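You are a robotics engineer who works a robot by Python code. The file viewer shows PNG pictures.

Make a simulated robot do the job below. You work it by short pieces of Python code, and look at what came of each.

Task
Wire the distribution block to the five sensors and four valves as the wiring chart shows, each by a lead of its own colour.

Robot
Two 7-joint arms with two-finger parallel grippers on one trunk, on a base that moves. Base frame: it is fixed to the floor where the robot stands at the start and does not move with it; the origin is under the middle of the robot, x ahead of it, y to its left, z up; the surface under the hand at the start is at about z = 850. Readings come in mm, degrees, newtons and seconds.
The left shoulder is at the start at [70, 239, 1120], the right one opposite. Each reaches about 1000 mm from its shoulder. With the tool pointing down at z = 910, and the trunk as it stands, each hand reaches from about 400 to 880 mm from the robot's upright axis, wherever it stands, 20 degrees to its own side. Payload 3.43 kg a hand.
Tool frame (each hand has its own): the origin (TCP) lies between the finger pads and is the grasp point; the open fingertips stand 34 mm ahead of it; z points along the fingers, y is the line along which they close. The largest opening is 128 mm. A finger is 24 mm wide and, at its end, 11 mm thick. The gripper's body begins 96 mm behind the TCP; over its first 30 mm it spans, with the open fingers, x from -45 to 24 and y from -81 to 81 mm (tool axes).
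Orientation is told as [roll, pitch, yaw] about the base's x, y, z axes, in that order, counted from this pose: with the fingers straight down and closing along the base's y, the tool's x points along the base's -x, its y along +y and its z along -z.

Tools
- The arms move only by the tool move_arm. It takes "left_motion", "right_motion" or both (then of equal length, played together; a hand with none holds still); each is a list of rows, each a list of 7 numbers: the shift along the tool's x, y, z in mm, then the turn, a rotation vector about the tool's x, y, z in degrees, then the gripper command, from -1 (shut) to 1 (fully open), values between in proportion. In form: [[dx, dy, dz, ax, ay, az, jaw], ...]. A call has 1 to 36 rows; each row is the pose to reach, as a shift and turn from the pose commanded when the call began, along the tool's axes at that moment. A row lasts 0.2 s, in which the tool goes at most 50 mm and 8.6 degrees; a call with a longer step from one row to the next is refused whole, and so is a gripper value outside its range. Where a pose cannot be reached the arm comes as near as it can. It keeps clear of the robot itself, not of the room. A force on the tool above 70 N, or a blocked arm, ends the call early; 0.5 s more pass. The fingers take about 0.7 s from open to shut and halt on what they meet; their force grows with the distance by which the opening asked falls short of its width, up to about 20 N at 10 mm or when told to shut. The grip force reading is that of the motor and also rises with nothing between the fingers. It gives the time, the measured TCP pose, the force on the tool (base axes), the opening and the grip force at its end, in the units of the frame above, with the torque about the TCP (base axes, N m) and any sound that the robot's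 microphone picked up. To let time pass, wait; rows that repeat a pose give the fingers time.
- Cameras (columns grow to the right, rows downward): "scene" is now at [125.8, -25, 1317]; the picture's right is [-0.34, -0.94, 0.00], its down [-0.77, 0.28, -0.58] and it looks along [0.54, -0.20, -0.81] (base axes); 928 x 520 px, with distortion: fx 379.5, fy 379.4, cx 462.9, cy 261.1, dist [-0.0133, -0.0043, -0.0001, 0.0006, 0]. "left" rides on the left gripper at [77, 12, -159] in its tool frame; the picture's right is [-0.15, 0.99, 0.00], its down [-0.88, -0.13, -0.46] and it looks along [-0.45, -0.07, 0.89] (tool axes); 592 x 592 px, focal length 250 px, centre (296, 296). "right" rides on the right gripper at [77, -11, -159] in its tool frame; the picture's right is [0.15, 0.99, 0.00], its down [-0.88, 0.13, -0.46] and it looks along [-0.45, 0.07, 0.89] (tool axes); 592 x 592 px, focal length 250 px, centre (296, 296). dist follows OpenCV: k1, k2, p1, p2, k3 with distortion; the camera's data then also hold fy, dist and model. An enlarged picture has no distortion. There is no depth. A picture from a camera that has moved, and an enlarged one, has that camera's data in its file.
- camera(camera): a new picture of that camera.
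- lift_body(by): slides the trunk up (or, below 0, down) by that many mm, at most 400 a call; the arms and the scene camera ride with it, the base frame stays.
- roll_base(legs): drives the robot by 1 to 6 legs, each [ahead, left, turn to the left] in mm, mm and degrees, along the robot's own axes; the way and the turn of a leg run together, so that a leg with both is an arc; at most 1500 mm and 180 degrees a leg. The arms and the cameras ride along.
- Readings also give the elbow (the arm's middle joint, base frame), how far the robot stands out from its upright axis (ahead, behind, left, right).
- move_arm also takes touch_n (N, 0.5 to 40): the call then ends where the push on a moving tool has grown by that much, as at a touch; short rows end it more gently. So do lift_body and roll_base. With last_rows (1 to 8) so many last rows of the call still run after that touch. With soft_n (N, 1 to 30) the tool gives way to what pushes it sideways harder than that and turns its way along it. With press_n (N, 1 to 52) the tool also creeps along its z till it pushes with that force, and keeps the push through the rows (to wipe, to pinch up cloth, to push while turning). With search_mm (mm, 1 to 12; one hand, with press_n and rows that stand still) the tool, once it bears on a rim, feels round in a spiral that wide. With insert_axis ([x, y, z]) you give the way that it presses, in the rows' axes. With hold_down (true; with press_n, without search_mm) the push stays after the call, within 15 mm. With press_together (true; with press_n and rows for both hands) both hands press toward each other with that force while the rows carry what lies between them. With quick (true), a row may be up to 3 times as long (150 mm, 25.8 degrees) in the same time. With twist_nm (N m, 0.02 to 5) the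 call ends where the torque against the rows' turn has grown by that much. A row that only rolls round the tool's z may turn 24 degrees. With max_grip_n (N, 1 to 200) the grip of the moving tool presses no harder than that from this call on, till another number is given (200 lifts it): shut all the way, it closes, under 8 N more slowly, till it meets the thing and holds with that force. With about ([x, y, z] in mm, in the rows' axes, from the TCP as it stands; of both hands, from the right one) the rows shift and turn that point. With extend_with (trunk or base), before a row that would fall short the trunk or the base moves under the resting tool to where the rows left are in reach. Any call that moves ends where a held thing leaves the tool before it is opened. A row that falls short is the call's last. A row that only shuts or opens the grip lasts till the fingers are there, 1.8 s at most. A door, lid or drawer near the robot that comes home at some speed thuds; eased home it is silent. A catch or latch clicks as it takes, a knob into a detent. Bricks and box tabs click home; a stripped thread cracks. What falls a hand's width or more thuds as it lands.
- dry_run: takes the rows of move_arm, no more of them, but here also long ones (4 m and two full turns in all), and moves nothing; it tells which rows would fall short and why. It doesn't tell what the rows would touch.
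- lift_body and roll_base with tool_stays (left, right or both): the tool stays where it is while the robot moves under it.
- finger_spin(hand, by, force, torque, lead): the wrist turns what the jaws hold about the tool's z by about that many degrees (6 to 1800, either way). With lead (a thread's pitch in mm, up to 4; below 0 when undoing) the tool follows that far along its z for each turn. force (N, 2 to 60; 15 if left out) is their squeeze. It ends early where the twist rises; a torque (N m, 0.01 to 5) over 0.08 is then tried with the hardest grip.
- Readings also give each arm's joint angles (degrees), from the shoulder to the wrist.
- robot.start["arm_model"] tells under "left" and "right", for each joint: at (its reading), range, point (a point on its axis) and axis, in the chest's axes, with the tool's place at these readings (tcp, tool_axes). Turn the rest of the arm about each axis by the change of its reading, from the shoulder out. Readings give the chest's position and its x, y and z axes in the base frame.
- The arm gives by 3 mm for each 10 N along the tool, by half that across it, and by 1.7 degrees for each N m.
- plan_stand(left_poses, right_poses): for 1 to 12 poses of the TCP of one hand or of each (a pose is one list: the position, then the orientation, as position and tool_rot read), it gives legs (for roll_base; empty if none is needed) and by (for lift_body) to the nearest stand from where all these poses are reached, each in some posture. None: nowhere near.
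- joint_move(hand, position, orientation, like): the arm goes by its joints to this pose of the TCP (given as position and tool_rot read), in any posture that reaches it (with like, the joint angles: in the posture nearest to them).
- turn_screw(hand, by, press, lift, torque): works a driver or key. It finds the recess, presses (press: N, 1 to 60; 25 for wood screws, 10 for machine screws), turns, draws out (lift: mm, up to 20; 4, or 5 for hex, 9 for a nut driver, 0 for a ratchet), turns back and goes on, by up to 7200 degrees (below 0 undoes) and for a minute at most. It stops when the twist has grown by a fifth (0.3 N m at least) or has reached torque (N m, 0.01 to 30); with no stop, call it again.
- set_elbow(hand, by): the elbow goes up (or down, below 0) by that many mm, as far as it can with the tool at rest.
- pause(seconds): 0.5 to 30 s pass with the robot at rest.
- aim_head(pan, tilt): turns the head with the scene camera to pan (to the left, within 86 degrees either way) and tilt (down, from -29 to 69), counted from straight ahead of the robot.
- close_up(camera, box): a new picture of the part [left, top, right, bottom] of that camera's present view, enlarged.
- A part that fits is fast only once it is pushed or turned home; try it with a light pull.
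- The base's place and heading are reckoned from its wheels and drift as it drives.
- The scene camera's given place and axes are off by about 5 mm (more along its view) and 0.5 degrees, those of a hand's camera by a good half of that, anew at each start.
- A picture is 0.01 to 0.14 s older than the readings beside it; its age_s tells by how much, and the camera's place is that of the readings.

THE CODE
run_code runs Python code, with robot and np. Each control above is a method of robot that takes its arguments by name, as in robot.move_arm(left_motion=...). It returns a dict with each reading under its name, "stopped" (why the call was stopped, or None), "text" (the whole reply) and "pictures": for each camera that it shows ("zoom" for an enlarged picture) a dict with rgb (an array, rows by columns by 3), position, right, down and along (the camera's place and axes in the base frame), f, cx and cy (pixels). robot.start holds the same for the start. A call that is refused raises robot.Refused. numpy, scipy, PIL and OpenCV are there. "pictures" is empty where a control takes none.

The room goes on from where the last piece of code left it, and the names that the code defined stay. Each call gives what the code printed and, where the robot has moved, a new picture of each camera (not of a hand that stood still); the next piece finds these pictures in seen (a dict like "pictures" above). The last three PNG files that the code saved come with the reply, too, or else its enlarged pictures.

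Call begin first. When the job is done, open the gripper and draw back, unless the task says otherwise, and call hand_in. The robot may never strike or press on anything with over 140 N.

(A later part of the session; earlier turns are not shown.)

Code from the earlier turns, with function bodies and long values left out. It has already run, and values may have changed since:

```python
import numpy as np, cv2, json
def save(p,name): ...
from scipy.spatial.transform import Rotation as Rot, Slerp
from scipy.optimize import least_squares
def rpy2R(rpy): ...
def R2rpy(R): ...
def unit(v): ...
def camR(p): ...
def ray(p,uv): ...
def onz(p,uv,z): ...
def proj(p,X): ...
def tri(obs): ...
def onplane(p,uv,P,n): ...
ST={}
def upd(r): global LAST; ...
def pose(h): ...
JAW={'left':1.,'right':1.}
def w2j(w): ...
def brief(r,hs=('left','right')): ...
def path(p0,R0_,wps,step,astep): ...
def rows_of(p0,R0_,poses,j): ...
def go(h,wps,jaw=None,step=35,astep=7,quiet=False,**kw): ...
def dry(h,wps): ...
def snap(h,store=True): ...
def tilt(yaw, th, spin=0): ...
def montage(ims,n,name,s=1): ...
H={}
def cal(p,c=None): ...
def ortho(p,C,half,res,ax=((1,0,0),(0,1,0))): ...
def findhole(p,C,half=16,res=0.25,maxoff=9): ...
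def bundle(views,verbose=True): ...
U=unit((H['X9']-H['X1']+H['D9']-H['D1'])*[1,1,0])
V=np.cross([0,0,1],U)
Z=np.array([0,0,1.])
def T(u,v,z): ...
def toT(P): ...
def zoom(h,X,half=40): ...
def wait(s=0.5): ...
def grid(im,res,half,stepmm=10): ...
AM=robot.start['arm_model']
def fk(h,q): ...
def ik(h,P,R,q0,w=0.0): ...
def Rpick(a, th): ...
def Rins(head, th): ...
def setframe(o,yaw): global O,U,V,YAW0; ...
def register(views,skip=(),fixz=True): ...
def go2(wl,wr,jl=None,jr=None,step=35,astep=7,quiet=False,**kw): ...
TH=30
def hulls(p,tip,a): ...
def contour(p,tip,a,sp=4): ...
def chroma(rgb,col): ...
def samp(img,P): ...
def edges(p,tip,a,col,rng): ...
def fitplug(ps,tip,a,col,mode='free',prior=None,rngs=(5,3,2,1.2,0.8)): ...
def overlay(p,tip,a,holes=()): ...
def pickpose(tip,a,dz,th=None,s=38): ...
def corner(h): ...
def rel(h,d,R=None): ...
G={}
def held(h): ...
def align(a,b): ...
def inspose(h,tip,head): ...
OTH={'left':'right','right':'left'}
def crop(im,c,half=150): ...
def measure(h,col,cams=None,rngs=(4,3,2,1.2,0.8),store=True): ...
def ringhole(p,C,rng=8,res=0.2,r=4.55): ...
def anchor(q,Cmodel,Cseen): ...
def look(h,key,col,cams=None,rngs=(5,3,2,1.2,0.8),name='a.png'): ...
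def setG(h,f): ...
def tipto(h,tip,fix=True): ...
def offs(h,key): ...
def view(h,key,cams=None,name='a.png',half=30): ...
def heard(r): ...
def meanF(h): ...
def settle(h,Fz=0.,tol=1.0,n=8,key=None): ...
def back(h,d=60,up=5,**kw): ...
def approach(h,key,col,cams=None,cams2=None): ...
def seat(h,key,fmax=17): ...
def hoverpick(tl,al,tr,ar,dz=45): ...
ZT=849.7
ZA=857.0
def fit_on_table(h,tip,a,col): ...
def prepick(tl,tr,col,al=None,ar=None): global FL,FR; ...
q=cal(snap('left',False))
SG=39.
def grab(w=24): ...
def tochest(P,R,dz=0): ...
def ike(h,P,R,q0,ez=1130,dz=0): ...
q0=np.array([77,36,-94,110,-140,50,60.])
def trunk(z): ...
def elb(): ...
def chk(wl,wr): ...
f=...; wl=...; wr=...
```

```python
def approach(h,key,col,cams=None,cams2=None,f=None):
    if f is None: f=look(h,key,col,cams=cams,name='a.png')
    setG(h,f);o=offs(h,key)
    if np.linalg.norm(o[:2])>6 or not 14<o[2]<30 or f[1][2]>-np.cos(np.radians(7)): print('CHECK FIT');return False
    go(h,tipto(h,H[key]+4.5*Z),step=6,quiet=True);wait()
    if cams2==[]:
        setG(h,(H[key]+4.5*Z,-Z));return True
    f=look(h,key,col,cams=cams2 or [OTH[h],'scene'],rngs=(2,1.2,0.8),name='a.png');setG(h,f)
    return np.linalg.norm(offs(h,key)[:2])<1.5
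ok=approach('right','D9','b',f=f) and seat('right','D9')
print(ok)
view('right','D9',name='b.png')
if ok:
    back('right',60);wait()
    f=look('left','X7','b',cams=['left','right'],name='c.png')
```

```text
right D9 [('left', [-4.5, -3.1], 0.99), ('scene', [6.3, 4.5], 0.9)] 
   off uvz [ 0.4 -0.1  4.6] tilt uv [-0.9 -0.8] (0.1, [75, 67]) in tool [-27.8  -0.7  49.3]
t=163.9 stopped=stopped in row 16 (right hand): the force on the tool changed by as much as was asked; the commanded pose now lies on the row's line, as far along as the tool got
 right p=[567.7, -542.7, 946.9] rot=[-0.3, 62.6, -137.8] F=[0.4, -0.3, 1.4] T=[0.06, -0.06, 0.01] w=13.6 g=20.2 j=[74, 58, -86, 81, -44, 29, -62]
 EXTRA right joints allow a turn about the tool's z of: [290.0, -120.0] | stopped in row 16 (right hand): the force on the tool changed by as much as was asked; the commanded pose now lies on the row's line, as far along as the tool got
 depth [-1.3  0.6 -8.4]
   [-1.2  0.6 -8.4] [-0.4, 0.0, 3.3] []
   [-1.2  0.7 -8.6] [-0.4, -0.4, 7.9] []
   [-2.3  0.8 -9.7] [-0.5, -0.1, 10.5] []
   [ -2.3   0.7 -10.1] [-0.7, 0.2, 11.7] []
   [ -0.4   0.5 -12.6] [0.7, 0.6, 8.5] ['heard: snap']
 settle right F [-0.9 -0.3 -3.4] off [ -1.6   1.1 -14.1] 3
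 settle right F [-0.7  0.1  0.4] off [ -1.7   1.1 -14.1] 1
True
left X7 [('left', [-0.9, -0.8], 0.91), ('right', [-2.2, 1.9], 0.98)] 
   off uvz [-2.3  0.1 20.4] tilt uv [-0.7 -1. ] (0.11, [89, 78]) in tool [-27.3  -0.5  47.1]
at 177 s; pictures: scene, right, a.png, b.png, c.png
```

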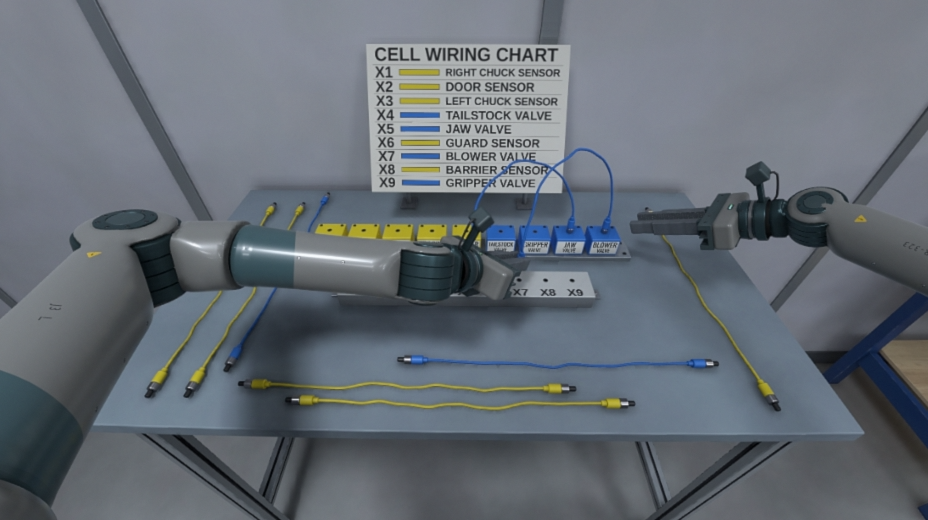

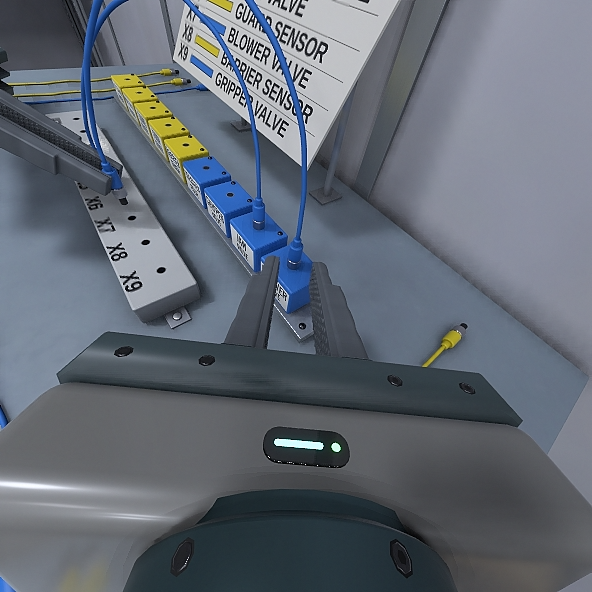

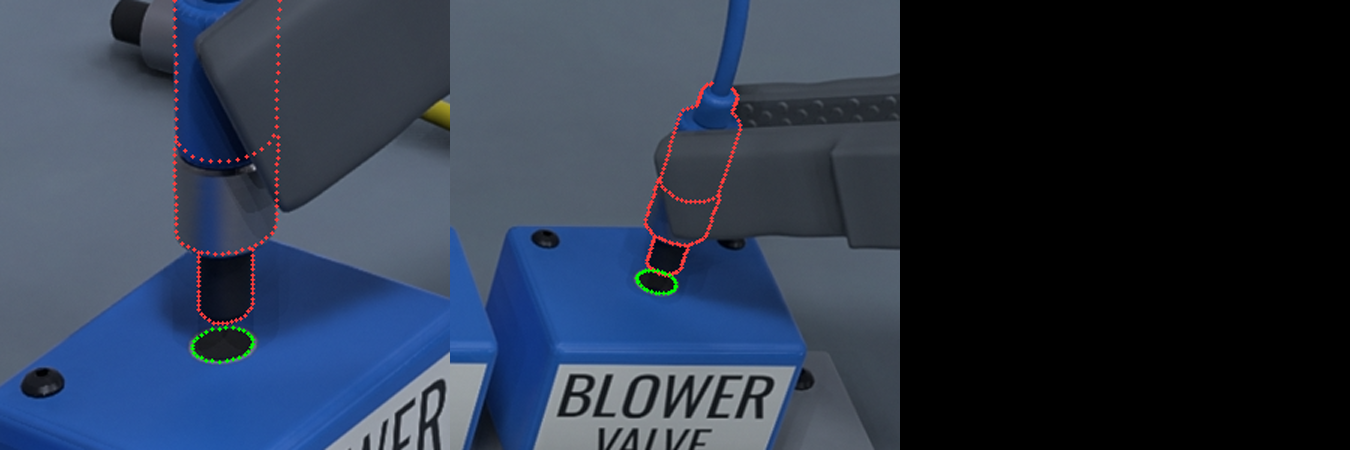

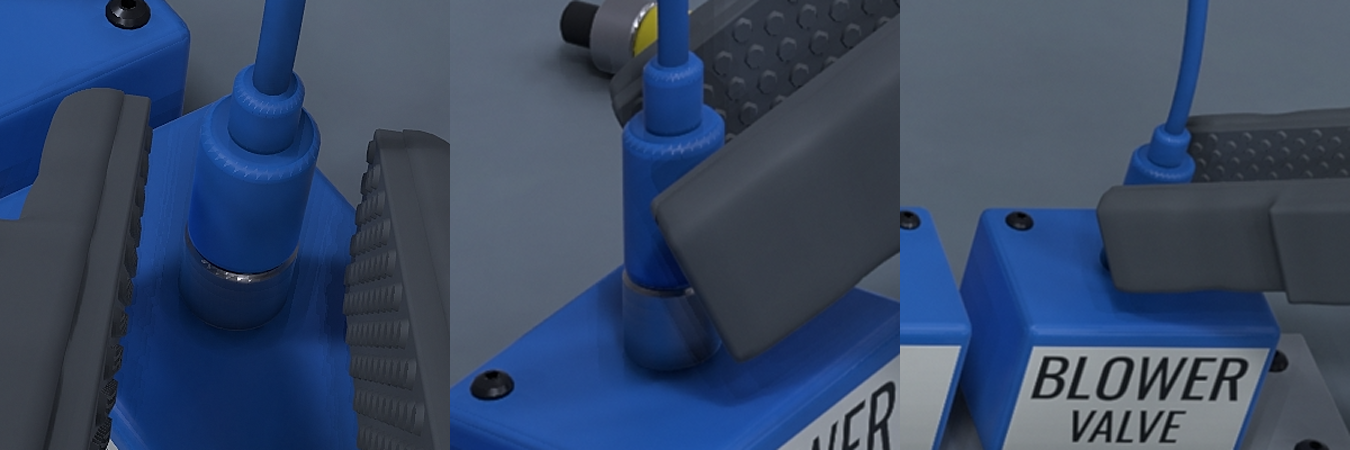

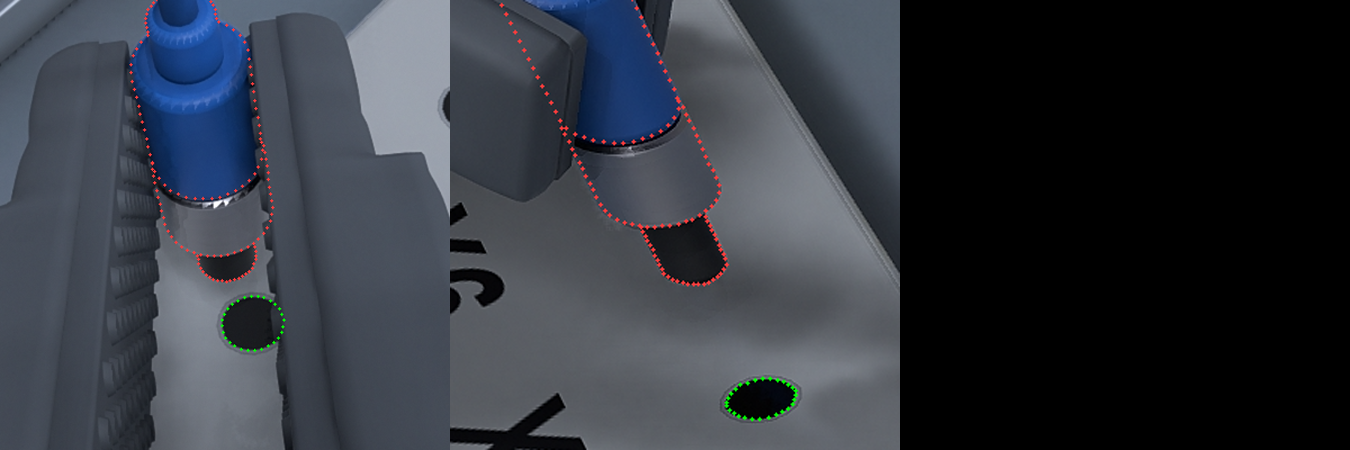

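```python
ok=approach('left','X7','b',f=f,cams2=[]) and seat('left','X7')
print(ok);elb()
view('left','X7',cams=['left','right'],name='b.png')
if ok: back('left',70,15)
```

```text
t=183.0 stopped=stopped in row 16 (left hand): the force on the tool changed by as much as was asked; the commanded pose now lies on the row's line, as far along as the tool got
 left p=[476.0, -295.1, 921.3] rot=[0.0, 61.4, 130.5] F=[-0.6, -0.7, 0.3] T=[0.0, 0.01, -0.02] w=13.5 g=20.8 j=[67, 24, -87, 112, -164, 52, 63]
 EXTRA left joints allow a turn about the tool's z of: [240.0, -180.0] | stopped in row 16 (left hand): the force on the tool changed by as much as was asked; the commanded pose now lies on the row's line, as far along as the tool got
 depth [-0.2  1.3 -8.3]
   [-0.1  1.4 -8.2] [1.9, -0.5, 4.0] []
   [-0.2  1.3 -8.5] [-0.1, 1.3, 7.5] []
   [ 0.2 -0.2 -8.1] [-0.2, 1.8, 10.6] []
   [-0.   1.3 -9.1] [0.2, 1.1, 11.7] []
   [ -0.2  -0.  -12. ] [0.8, -0.6, 7.7] ['heard: snap']
 settle left F [ 0.  -1.4 -1.9] off [ -0.2  -0.2 -12. ] 2
 settle left F [-0.7 -0.3 -0.6] off [ -0.3  -0.1 -12. ] 1
True
elbows [-385.5 -238.5 1025.8] [ 613.5 -388.1 1145.5]
at 195 s; pictures: scene, left, b.png
```

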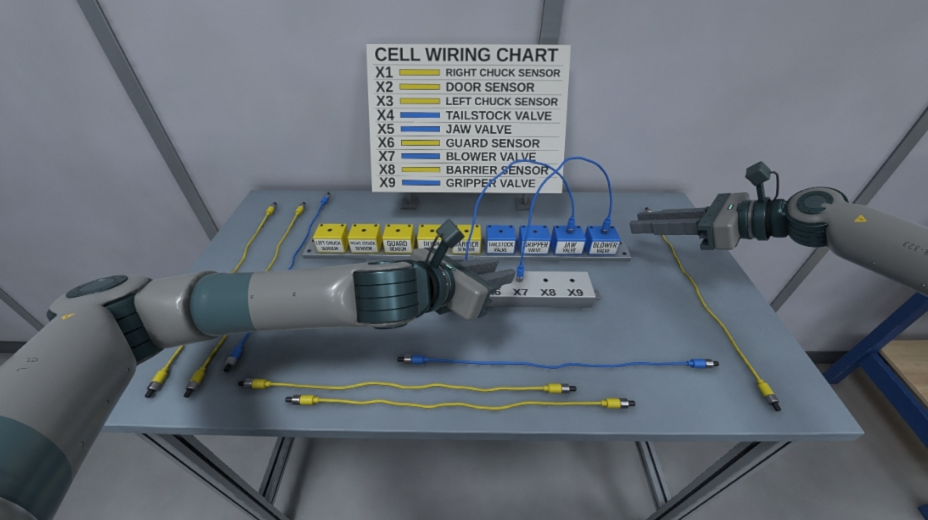

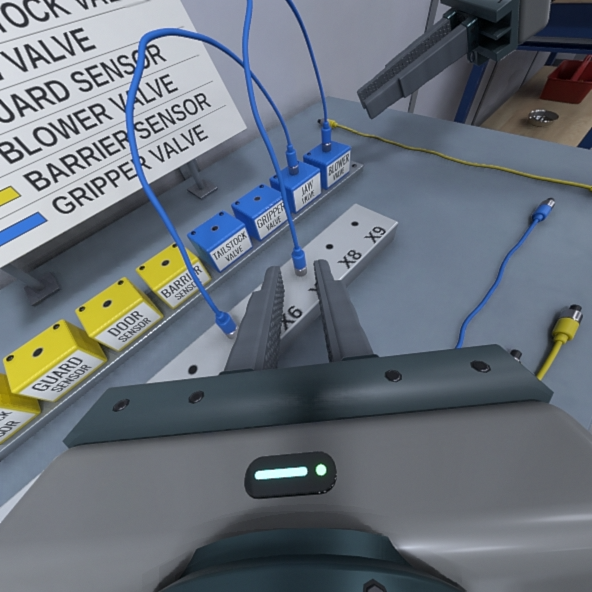

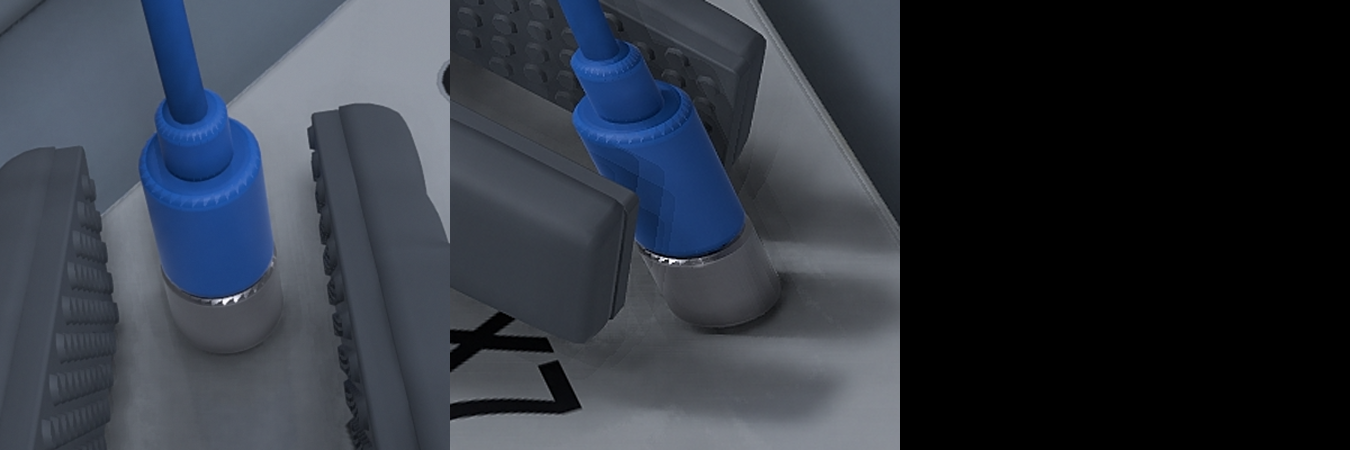

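```python
from scipy.interpolate import BSpline
NC=10;KN=np.r_[[0]*3,np.linspace(0,1,NC-2),[1]*3];TS=np.linspace(0,1,60)
BM=BSpline.design_matrix(TS,KN,3).toarray()
LEN=430.
def arch0(A,B):
    A=np.array(A);B=np.array(B);d=np.linalg.norm((B-A)[:2]);best=None
    for hh in np.arange(60,330,2.):
        t=TS[:,None];P=(1-t)**3*A+3*t*(1-t)**2*(A+hh*Z)+3*t*t*(1-t)*(B+hh*Z)+t**3*B
        L=np.linalg.norm(np.diff(P,axis=0),axis=1).sum()
        if best is None or abs(L-LEN)<best[0]: best=(abs(L-LEN),P)
    P=best[1];s=np.r_[0,np.cumsum(np.linalg.norm(np.diff(P,axis=0),axis=1))]
    return np.stack([np.interp(TS*s[-1],s,P[:,i]) for i in range(3)],1)
def fitarch(k1,k2,col,views,P0=None):
    A,B=H[k1]+40*Z,H[k2]+40*Z
    P0=arch0(A,B) if P0 is None else P0
    C0=np.linalg.lstsq(BM,P0,rcond=None)[0];dts=[]
    for q in views:
        m=(chroma(q['rgb'],col)>0.6).astype(np.uint8)
        big=cv2.dilate(cv2.morphologyEx(m,cv2.MORPH_OPEN,np.ones((13,13) if q['hand']!='scene' else (5,5),np.uint8)),np.ones((3,3),np.uint8))
        m=m&(1-big);dts.append(cv2.GaussianBlur(cv2.distanceTransform(1-m,cv2.DIST_L2,3),(0,0),1.5))
    def cp(x):
        C=np.vstack([A,A+18*Z,x.reshape(-1,3),B+18*Z,B]);return C
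    def res(x):
        P=BM@cp(x);r=[]
        for q,dt in zip(views,dts):
            uv=proj(q,P);ins=(uv[:,0]>0)&(uv[:,0]<dt.shape[1])&(uv[:,1]>0)&(uv[:,1]<dt.shape[0])
            mm=np.linalg.norm(P-q['position'],axis=1)/q['f'];d=samp(dt,uv)*mm
            r.append(np.where(ins,np.sqrt(np.log1p((d/sc)**2))*2,1.0))
        seg=np.linalg.norm(np.diff(P,axis=0),axis=1)
        return np.concatenate(r+[(seg-LEN/59)*0.8,np.diff(P,2,axis=0).ravel()*0.8])
    x=C0[2:-2].ravel()
    for sc in(25,8,3): x=least_squares(res,x,diff_step=None,x_scale=10,max_nfev=30).x
    return BM@cp(x)
def drawarch(views,arcs,name='a.png'):
    ims=[]
    for q in views:
        im=q['rgb'].copy()
        for P in arcs:
            for x,y in proj(q,P):
                if abs(x)<2000 and abs(y)<2000: cv2.circle(im,(int(x),int(y)),1,(255,0,0),-1)
        ims.append(im if q['hand']!='scene' else im[:,168:760])
    montage(ims,3,name,0.8)
def sceneview():
    q=snap('scene',False);q=dict(q);q['position']=np.array(q['position'])-(4*U+4.6*V);return q
wait();vs=[cal(snap('left',False)),cal(snap('right',False)),sceneview()]
ARC={}
ARC['L5']=fitarch('X5','D8','b',vs);ARC['L7']=fitarch('X7','D9','b',vs)
drawarch(vs,ARC.values())
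for k,P in ARC.items(): print(k,[np.round(toT(p)).astype(int).tolist() for p in P[::6]])
```

```text
L5 [[0, 0, 923], [4, 9, 965], [11, 28, 1008], [25, 52, 1043], [51, 76, 1065], [83, 104, 1077], [121, 124, 1074], [163, 130, 1054], [194, 134, 1022], [215, 128, 982]]
L7 [[104, 0, 923], [103, -2, 967], [107, 14, 1008], [120, 42, 1043], [142, 64, 1073], [175, 89, 1090], [214, 111, 1087], [251, 123, 1062], [278, 130, 1027], [292, 126, 984]]
at 195 s; pictures: scene, a.png
```

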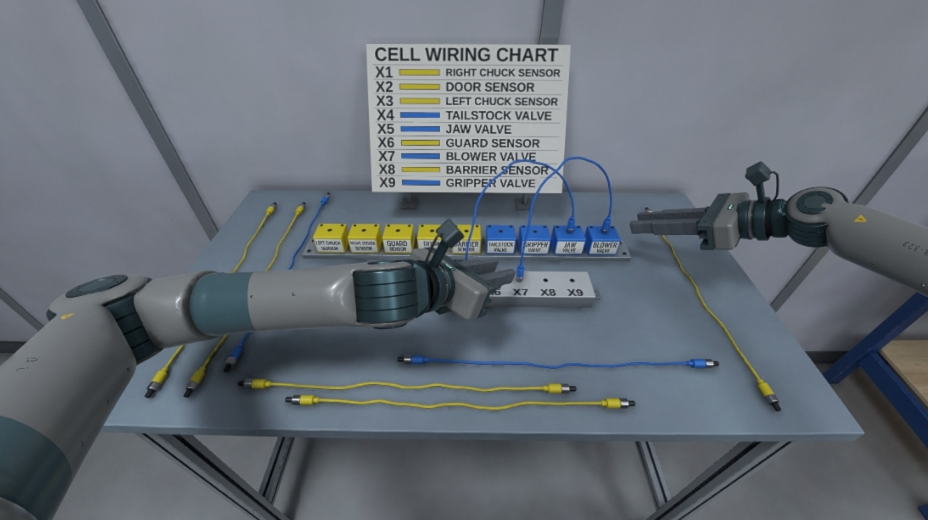

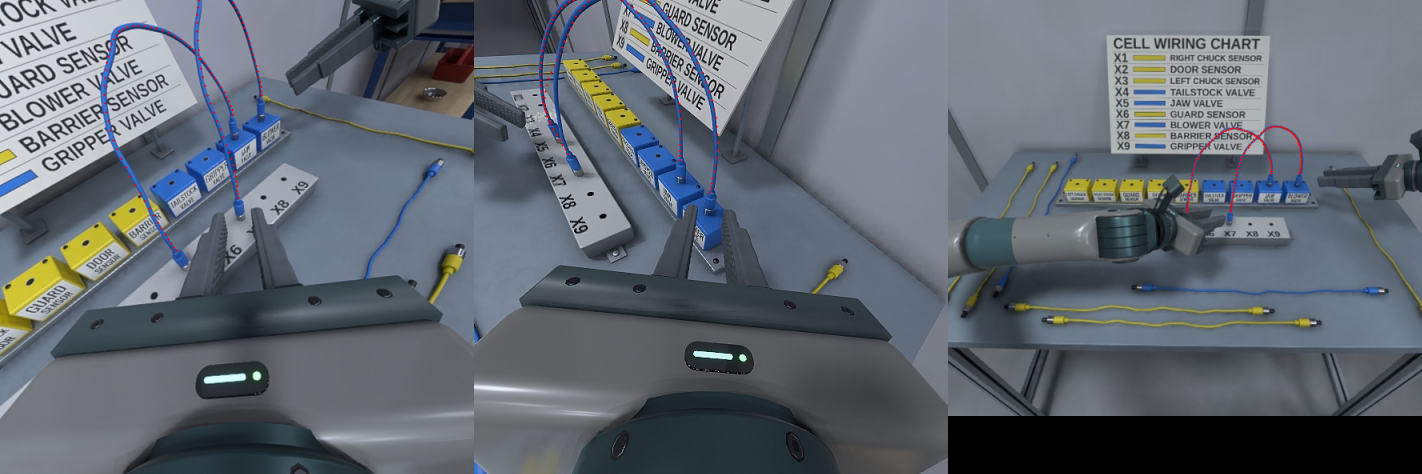

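```python
def boxd(Pl,lo,hi):
    d=np.maximum(np.maximum(np.array(lo)-Pl,Pl-np.array(hi)),0);out=np.linalg.norm(d,axis=1)
    ins=np.minimum(Pl-np.array(lo),np.array(hi)-Pl).min(1)
    return np.where(out>0,out,-ins)
def gripd(h,p,R,P,w=14):
    Pl=(P-p)@R;sy=12 if h=='left' else -11
    return {'fing':min(boxd(Pl,[-12,-w/2-12,0],[12,w/2+12,34]).min(),boxd(Pl,[-12,-w/2-22,-96],[12,w/2+22,0]).min()),'body':boxd(Pl,[-45,-81,-165],[24,81,-96]).min(),'wrist':boxd(Pl,[-50,-50,-300],[50,50,-165]).min(),'cam':boxd(Pl,[40,sy-25,-205],[110,sy+25,-145]).min()}
def obstacles():
    ob={k:P for k,P in ARC.items()}
    ob['chart']=np.array([T(u,203+0.44*(z-952),z) for u in np.arange(-215,216,10) for z in np.arange(950,1231,10)])
    return ob
def clear(h,wps,w=14,lim=25,start=None):
    if isinstance(wps,tuple): wps=[wps]
    ps=path(*(start or pose(h)),wps,15,5);out={}
    for n,P in obstacles().items():
        for i,(p,R) in enumerate(ps):
            for part,d in gripd(h,p,R,P,w).items():
                if d<lim and d<out.get((n,part),(99,))[0]: out[(n,part)]=(round(float(d)),round(i/len(ps),2))
    print('clear',h,out)
for hd in(-70,-80,-85,-90,-95):
    w=inspose('left',H['D7']-12*Z,hd);print(hd,end=' ');clear('left',w,start=inspose('left',H['D7']+22*Z,hd))
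wl=[(T(-60,-170,1000),pose('left')[1]),(T(-110,-170,990),Rpick(-U,TH))]
wr=[(T(380,-60,1020),pose('right')[1]),(T(370,-165,990),Rpick(U,TH))]
clear('left',wl,30);clear('right',wr,30)
if chk(wl,wr):
    go2(wl,wr,jl=w2j(30),jr=w2j(30),astep=6);elb()
    prepick(T(-114,-167,ZA),T(420,-167,ZA),'b')
```

```text
-70 clear left {('L5', 'body'): (-28, 0.0), ('L5', 'cam'): (2, 0.67), ('L5', 'wrist'): (17, 0.67)}
-80 clear left {('L5', 'body'): (-24, 0.0), ('L5', 'cam'): (9, 0.67), ('L5', 'wrist'): (24, 0.67), ('chart', 'body'): (25, 0.67)}
-85 clear left {('L5', 'body'): (-16, 0.0), ('L5', 'cam'): (18, 0.67), ('chart', 'body'): (12, 0.67)}
-90 clear left {('L5', 'body'): (-8, 0.0), ('chart', 'body'): (1, 0.67)}
-95 clear left {('L5', 'body'): (1, 0.0), ('chart', 'body'): (-7, 0.67), ('chart', 'wrist'): (25, 0.67)}
clear left {}
clear right {}
L left hand would fall short: row 1, 2 (row 1: joint 4 at its end (1 is at the shoulder); short by 23.0 mm and 0.0 degrees; another posture of the arm reaches the last pose; with extend_with the robot looks for a place from which the rows are in reach) 
R every row is in reach
at 195 s; pictures: scene
```

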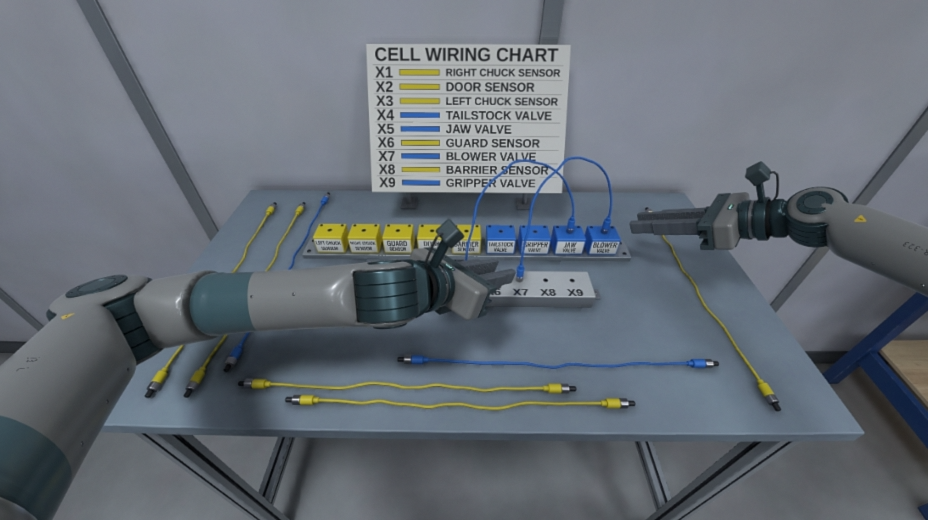

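```python
wl=[(T(-70,-110,1000),pose('left')[1]),(T(-110,-160,990),Rpick(-U,TH))]
clear('left',wl,30)
if chk(wl,wr):
    go2(wl,wr,jl=w2j(30),jr=w2j(30),astep=6);elb()
    prepick(T(-114,-167,ZA),T(420,-167,ZA),'b')
```

```text
clear left {}
t=200.5 stopped=None
 left p=[361.9, -82.9, 992.2] rot=[-0.3, -30.1, 82.7] F=[0.3, -0.2, 0.3] T=[0.01, 0.01, 0.03] w=29.5 g=0.0 j=[106, 13, -111, 110, -79, 99, 2]
 right p=[296.4, -558.8, 990.5] rot=[-0.1, -30.3, -98.0] F=[-0.3, -0.7, -0.9] T=[0.0, 0.03, -0.01] w=29.5 g=0.0 j=[104, 51, -109, 123, -97, 107, -20]
 EXTRA left joints allow a turn about the tool's z of: [170.0, -180.0] | right joints allow a turn about the tool's z of: [190.0, -150.0]
elbows [-309.1 -190.  1311.1] [ 548.9 -308.5 1265.2]
t=201.8 stopped=None
 left p=[351.4, -125.7, 913.1] rot=[-0.1, -29.8, 82.1] F=[0.0, 0.0, -0.3] T=[-0.03, 0.0, -0.01] w=29.5 g=0.1 j=[100, 6, -114, 104, -84, 95, 5]
 right p=[292.8, -557.3, 914.9] rot=[-0.2, -29.6, -97.6] F=[0.0, -1.0, -0.1] T=[0.03, -0.01, 0.01] w=29.5 g=0.1 j=[100, 49, -117, 122, -103, 99, -17]
 EXTRA left joints allow a turn about the tool's z of: [170.0, -170.0] | right joints allow a turn about the tool's z of: [190.0, -150.0]
left table plug [-113.6 -165.9  857. ] dir 179.5 (0.11, [94]) 1.0
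right table plug [ 425.2 -167.4  857. ] dir -0.2 (0.12, [91]) 0.98
at 202 s; pictures: scene, right, left, a.png
```

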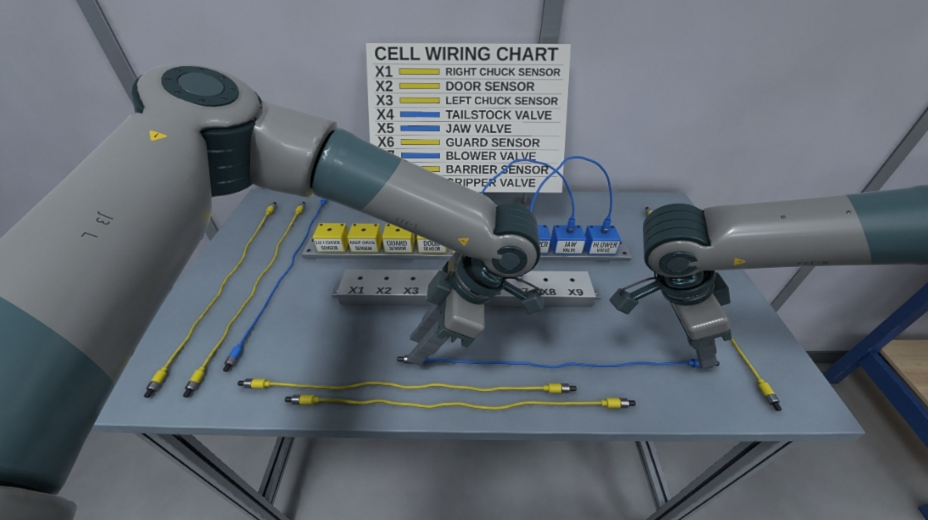

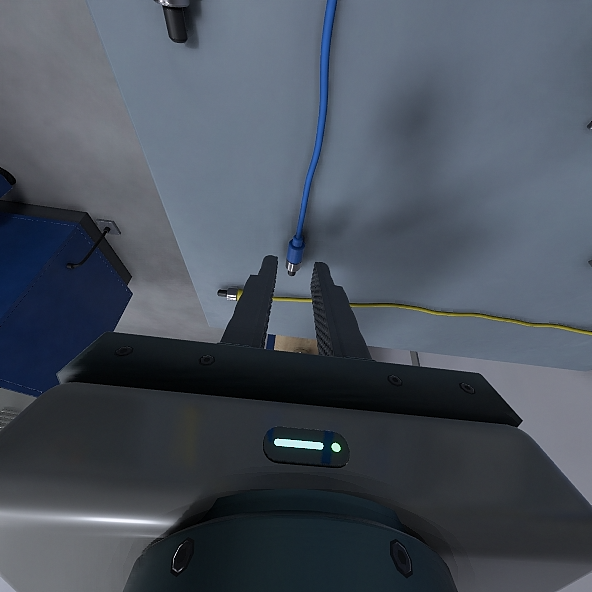

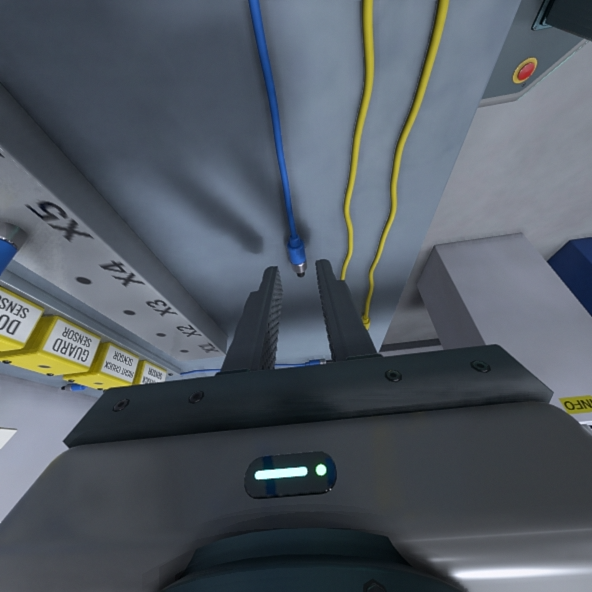

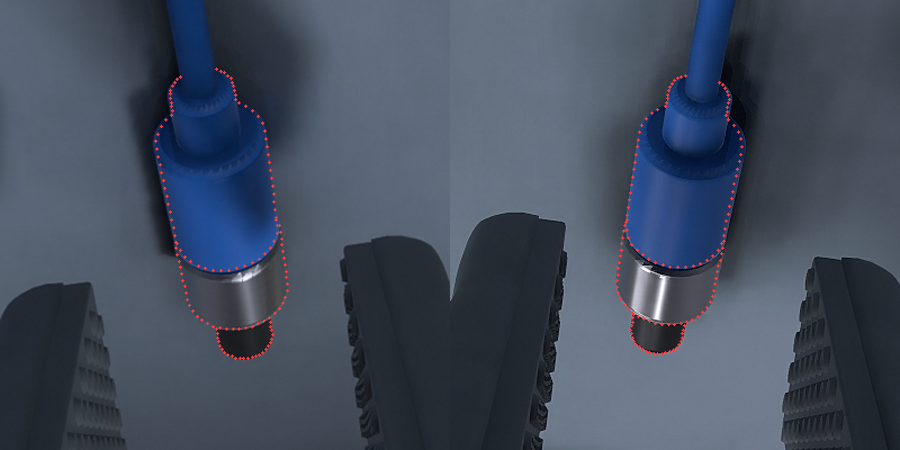

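```python
if grab():
    go2([rel('left',[0,0,12]+1*U),rel('left',[0,0,50]+4*U),rel('left',[0,0,135]-80*U+15*V)],[rel('right',[0,0,12]-1*U),rel('right',[0,0,50]-8*U),rel('right',[0,0,135]-115*U+15*V)],step=20)
    wl=inspose('left',T(-120,-90,1010),-80);wr=inspose('right',T(150,-110,1010),50)
    clear('left',wl);clear('right',wr)
    if chk(wl,wr):
        go2(wl,wr,astep=5);wait();elb()
```

```text
left touch [ -73.8 -166.8  850.6]
right touch [ 387.1 -166.8  849.2]
widths 13.5 13.5
t=213.4 stopped=None
 left p=[377.8, -46.4, 1021.9] rot=[0.2, -30.1, 81.5] F=[0.1, -1.1, -0.3] T=[0.01, -0.01, 0.0] w=13.5 g=20.5 j=[112, 18, -113, 111, -77, 98, -4]
 right p=[320.5, -457.5, 1022.2] rot=[0.1, -30.0, -98.2] F=[0.5, -0.3, -0.4] T=[0.02, 0.0, 0.0] w=13.5 g=20.2 j=[113, 34, -115, 119, -84, 101, -10]
 EXTRA left joints allow a turn about the tool's z of: [170.0, -190.0] | right joints allow a turn about the tool's z of: [180.0, -160.0]
clear left {}
clear right {}
t=218.7 stopped=None
 left p=[432.5, -57.0, 1055.3] rot=[-0.1, 60.2, 92.5] F=[-0.2, 1.4, -0.3] T=[0.01, 0.02, 0.0] w=13.5 g=20.3 j=[83, 60, -84, 114, -56, 40, -45]
 right p=[358.7, -366.5, 1054.7] rot=[-0.1, 59.8, -137.2] F=[0.1, 0.2, 0.4] T=[0.03, -0.02, 0.02] w=13.5 g=19.6 j=[91, 70, -96, 137, -123, 32, 35]
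 EXTRA left joints allow a turn about the tool's z of: [140.0, -280.0] | right joints allow a turn about the tool's z of: [150.0, -250.0]
elbows [-595.5 -364.6 1171.4] [ 627.4 -418.9 1196.4]
at 219 s; pictures: scene, right, left
```

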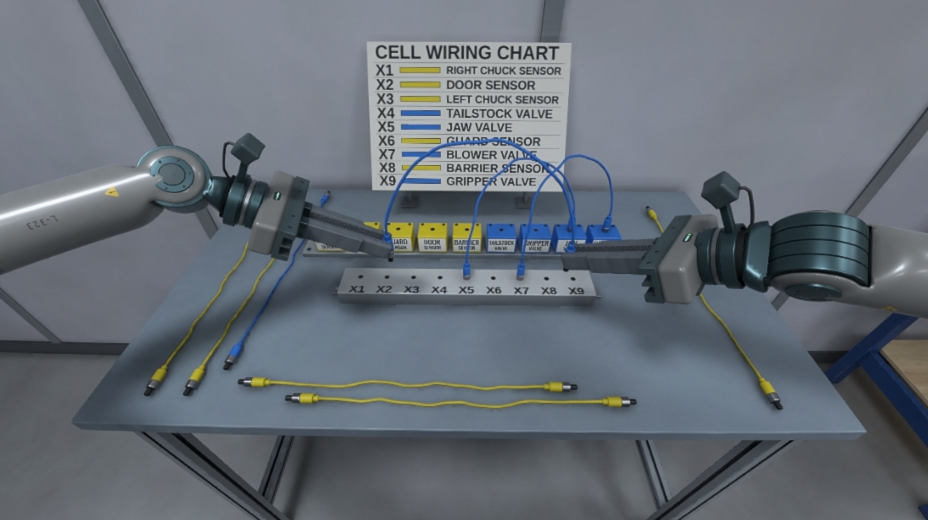

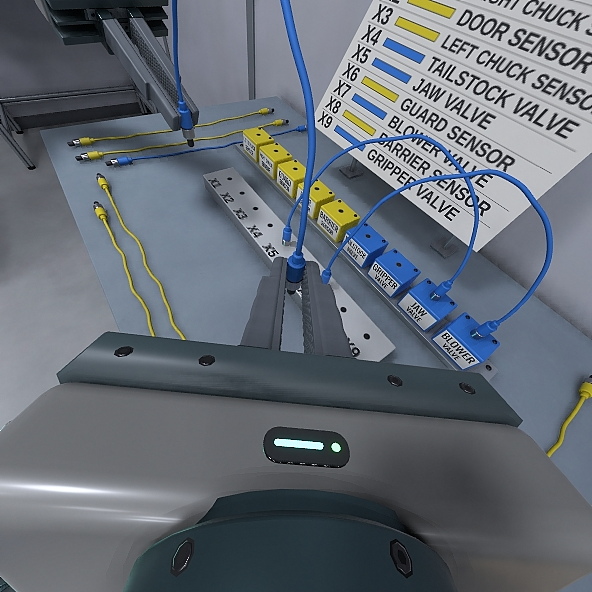

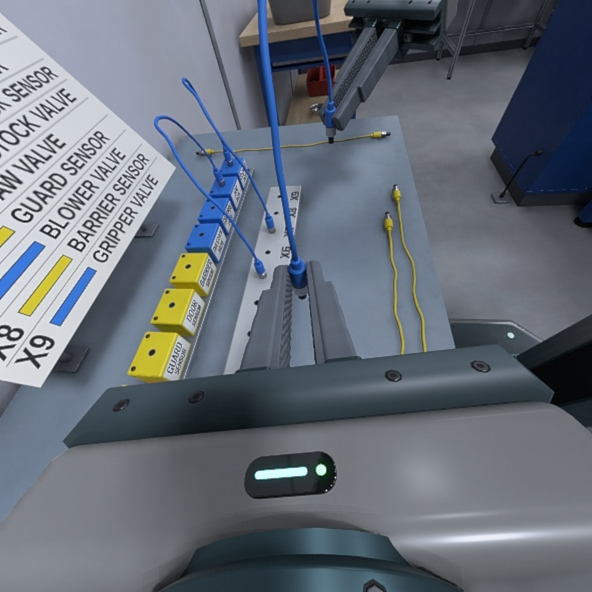

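```python
wl=[inspose('left',T(-100,60,1000),-82),inspose('left',T(-60,122,950),-82),inspose('left',T(30,124,935),-82)]
wr=[inspose('right',T(110,-90,1090),48),inspose('right',T(90,-60,1110),45),inspose('right',T(140,-50,1110),45)]
clear('left',wl);clear('right',wr)
if chk(wl,wr):
    go2(wl,wr,step=20);wait();elb()
```

```text
clear left {}
clear right {}
t=224.0 stopped=None
 left p=[628.0, -228.2, 980.8] rot=[0.2, 59.9, 90.4] F=[-0.8, 0.4, -0.7] T=[0.0, -0.01, 0.01] w=13.5 g=20.1 j=[78, 22, -81, 60, -50, 52, -66]
 right p=[415.9, -362.5, 1156.2] rot=[-0.2, 60.1, -142.9] F=[-0.9, -0.2, -0.2] T=[0.01, -0.01, -0.01] w=13.5 g=19.5 j=[100, 63, -89, 130, -111, 41, 37]
 EXTRA left joints allow a turn about the tool's z of: [110.0, -280.0] | right joints allow a turn about the tool's z of: [140.0, -250.0]
elbows [-375.7 -201.4 1120.2] [ 602.5 -373.9 1246.8]
at 225 s; pictures: scene, right, left
```

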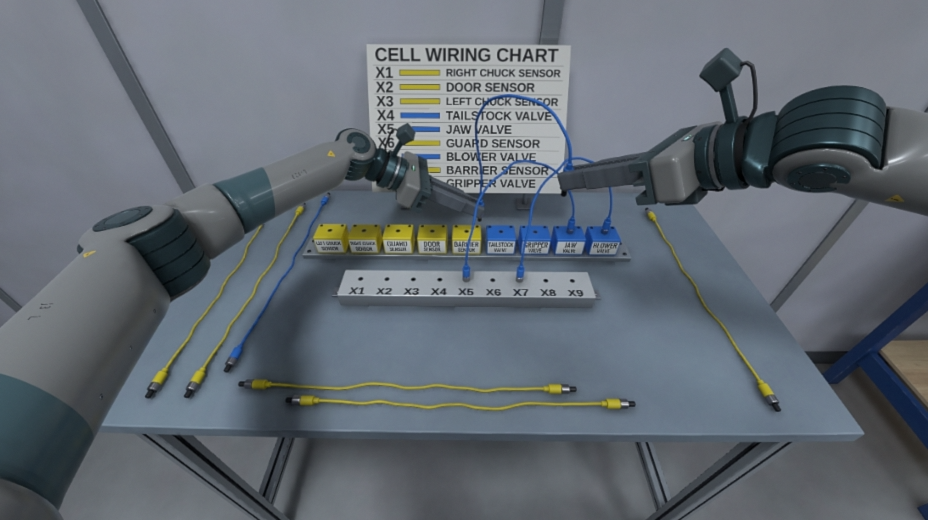

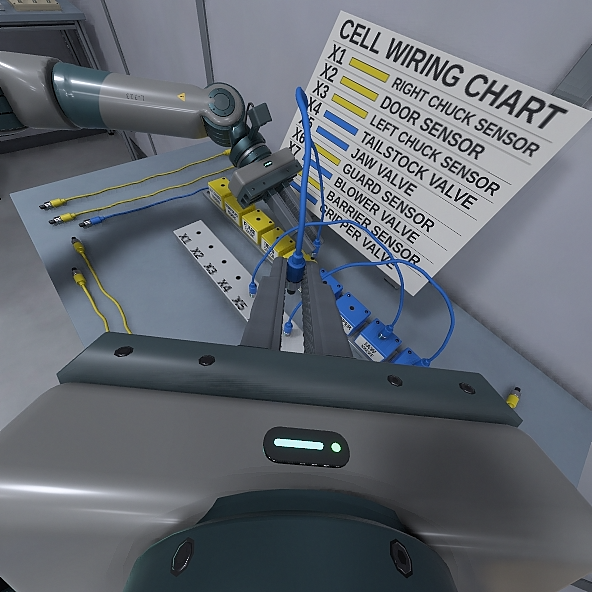

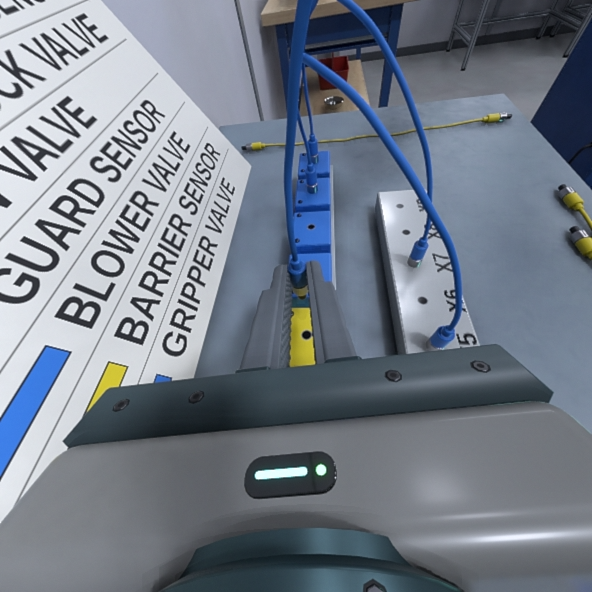

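```python
wl=[inspose('left',T(90,124,932),-82),inspose('left',H['D7']+22*Z,-82)]
wr=[inspose('right',T(190,-50,1100),50),inspose('right',T(235,-55,1085),56)]
clear('left',wl);clear('right',wr)
if chk(wl,wr):
    go2(wl,wr,step=8,touch_n=5);wait();elb()
    if not LAST['stopped']: f=look('left','D7','b')
```

```text
clear left {('L5', 'body'): (-24, 0.89)}
clear right {}
t=229.9 stopped=None
 left p=[608.1, -349.3, 975.6] rot=[0.2, 59.9, 90.4] F=[-0.1, 0.3, 0.1] T=[-0.02, -0.04, 0.01] w=13.5 g=20.1 j=[80, 11, -84, 55, -51, 45, -61]
 right p=[402.8, -460.6, 1131.0] rot=[0.1, 60.0, -131.7] F=[0.2, -0.1, 0.3] T=[-0.01, 0.02, 0.02] w=13.5 g=20.5 j=[98, 74, -90, 119, -69, 36, -18]
 EXTRA left joints allow a turn about the tool's z of: [110.0, -280.0] | right joints allow a turn about the tool's z of: [220.0, -150.0]
elbows [-291.2 -181.4 1122.5] [ 640.9 -446.1 1216. ]
left D7 [('left', [-1.5, 1.4], 1.0), ('right', [-0.5, 2.0], 0.97), ('scene', [4.6, 5.5], 1.0)] 
   off uvz [ 1.5 -1.1 21.1] tilt uv [-1.3 -0.1] (0.13, [57, 79, 71]) in tool [-26.3   0.5  47.7]
at 230 s; pictures: scene, right, left, a.png
```

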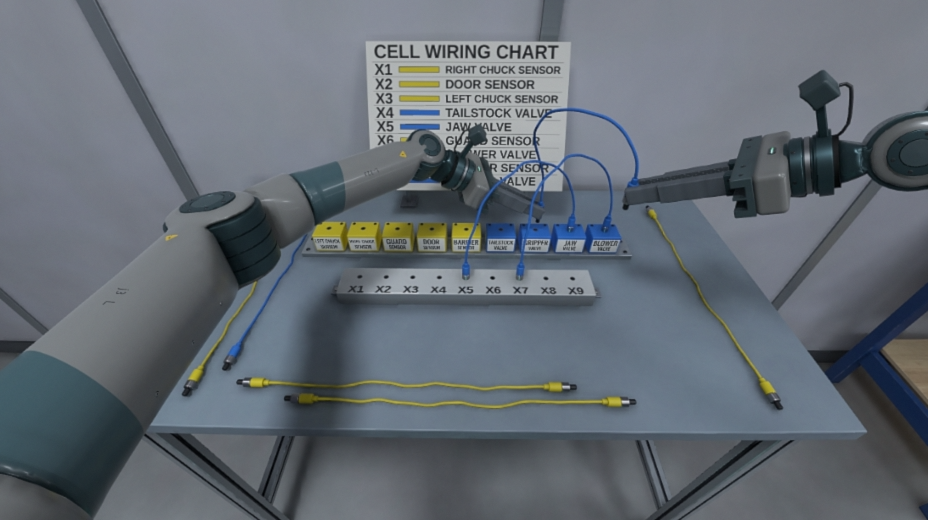

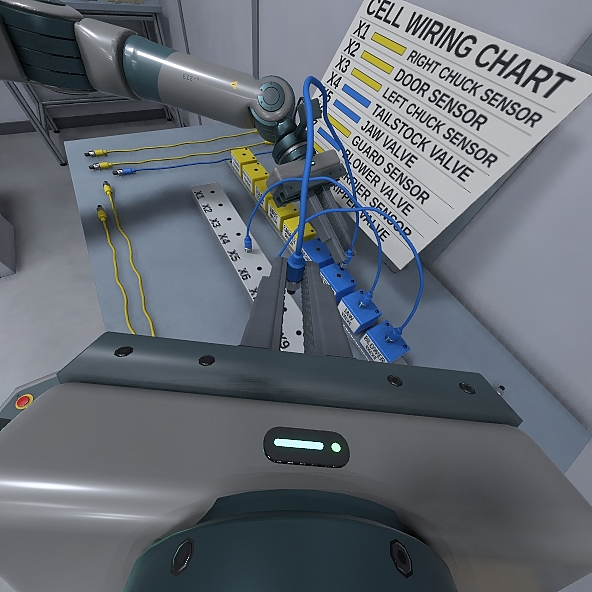

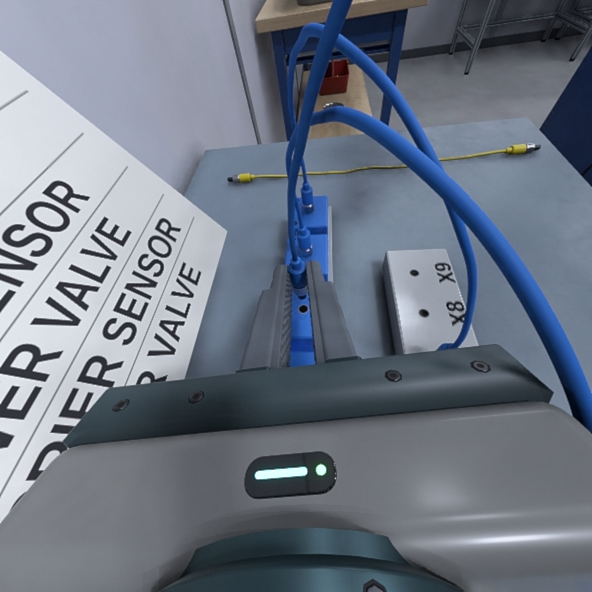

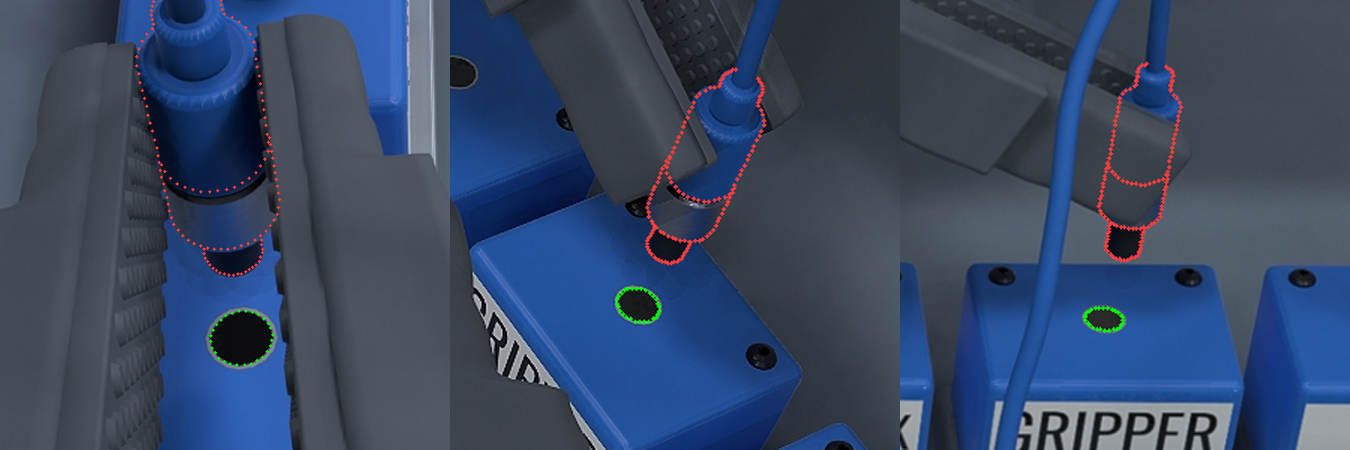

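```python
ok=approach('left','D7','b',f=f) and seat('left','D7')
print(ok);elb()
view('left','D7',name='b.png')
```

```text
left D7 [('right', [-0.4, 1.9], 0.75), ('scene', [4.6, 5.5], 0.87)] 
   off uvz [-0.2  0.6  4.4] tilt uv [-0.1  0.4] (0.09, [59, 69]) in tool [-26.2   0.4  47.1]
t=235.9 stopped=stopped in row 17 (left hand): the force on the tool changed by as much as was asked; the commanded pose now lies on the row's line, as far along as the tool got
 left p=[609.2, -347.1, 947.2] rot=[-0.1, 61.6, 90.1] F=[-1.2, -0.5, 0.7] T=[-0.04, 0.04, -0.04] w=13.5 g=19.9 j=[76, 10, -82, 53, -51, 45, -66]
 EXTRA left joints allow a turn about the tool's z of: [110.0, -280.0] | stopped in row 17 (left hand): the force on the tool changed by as much as was asked; the commanded pose now lies on the row's line, as far along as the tool got
 depth [ 0.1  0.1 -6.1]
   [ 0.1  0.1 -6.1] [-1.4, 0.3, 3.9] []
   [ 0.   0.3 -6.4] [-0.1, 1.7, 7.7] []
   [-1.6 -0.6 -6.7] [-0.7, 1.7, 11.1] []
   [-1.6 -0.5 -7.1] [0.1, 0.5, 11.8] []
   [  1.    0.3 -11.2] [1.2, 0.4, 9.6] ['heard: snap']
 settle left F [ 1.1 -0.8 -2.6] off [ -0.4  -0.3 -12.9] 3
 settle left F [ 1.4  0.3 -1. ] off [ -0.3  -0.2 -12.8] 2
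True
elbows [-287.2 -186.7 1092.4] [ 639.6 -448.5 1217.2]
at 250 s; pictures: scene, left, a.png, b.png
```

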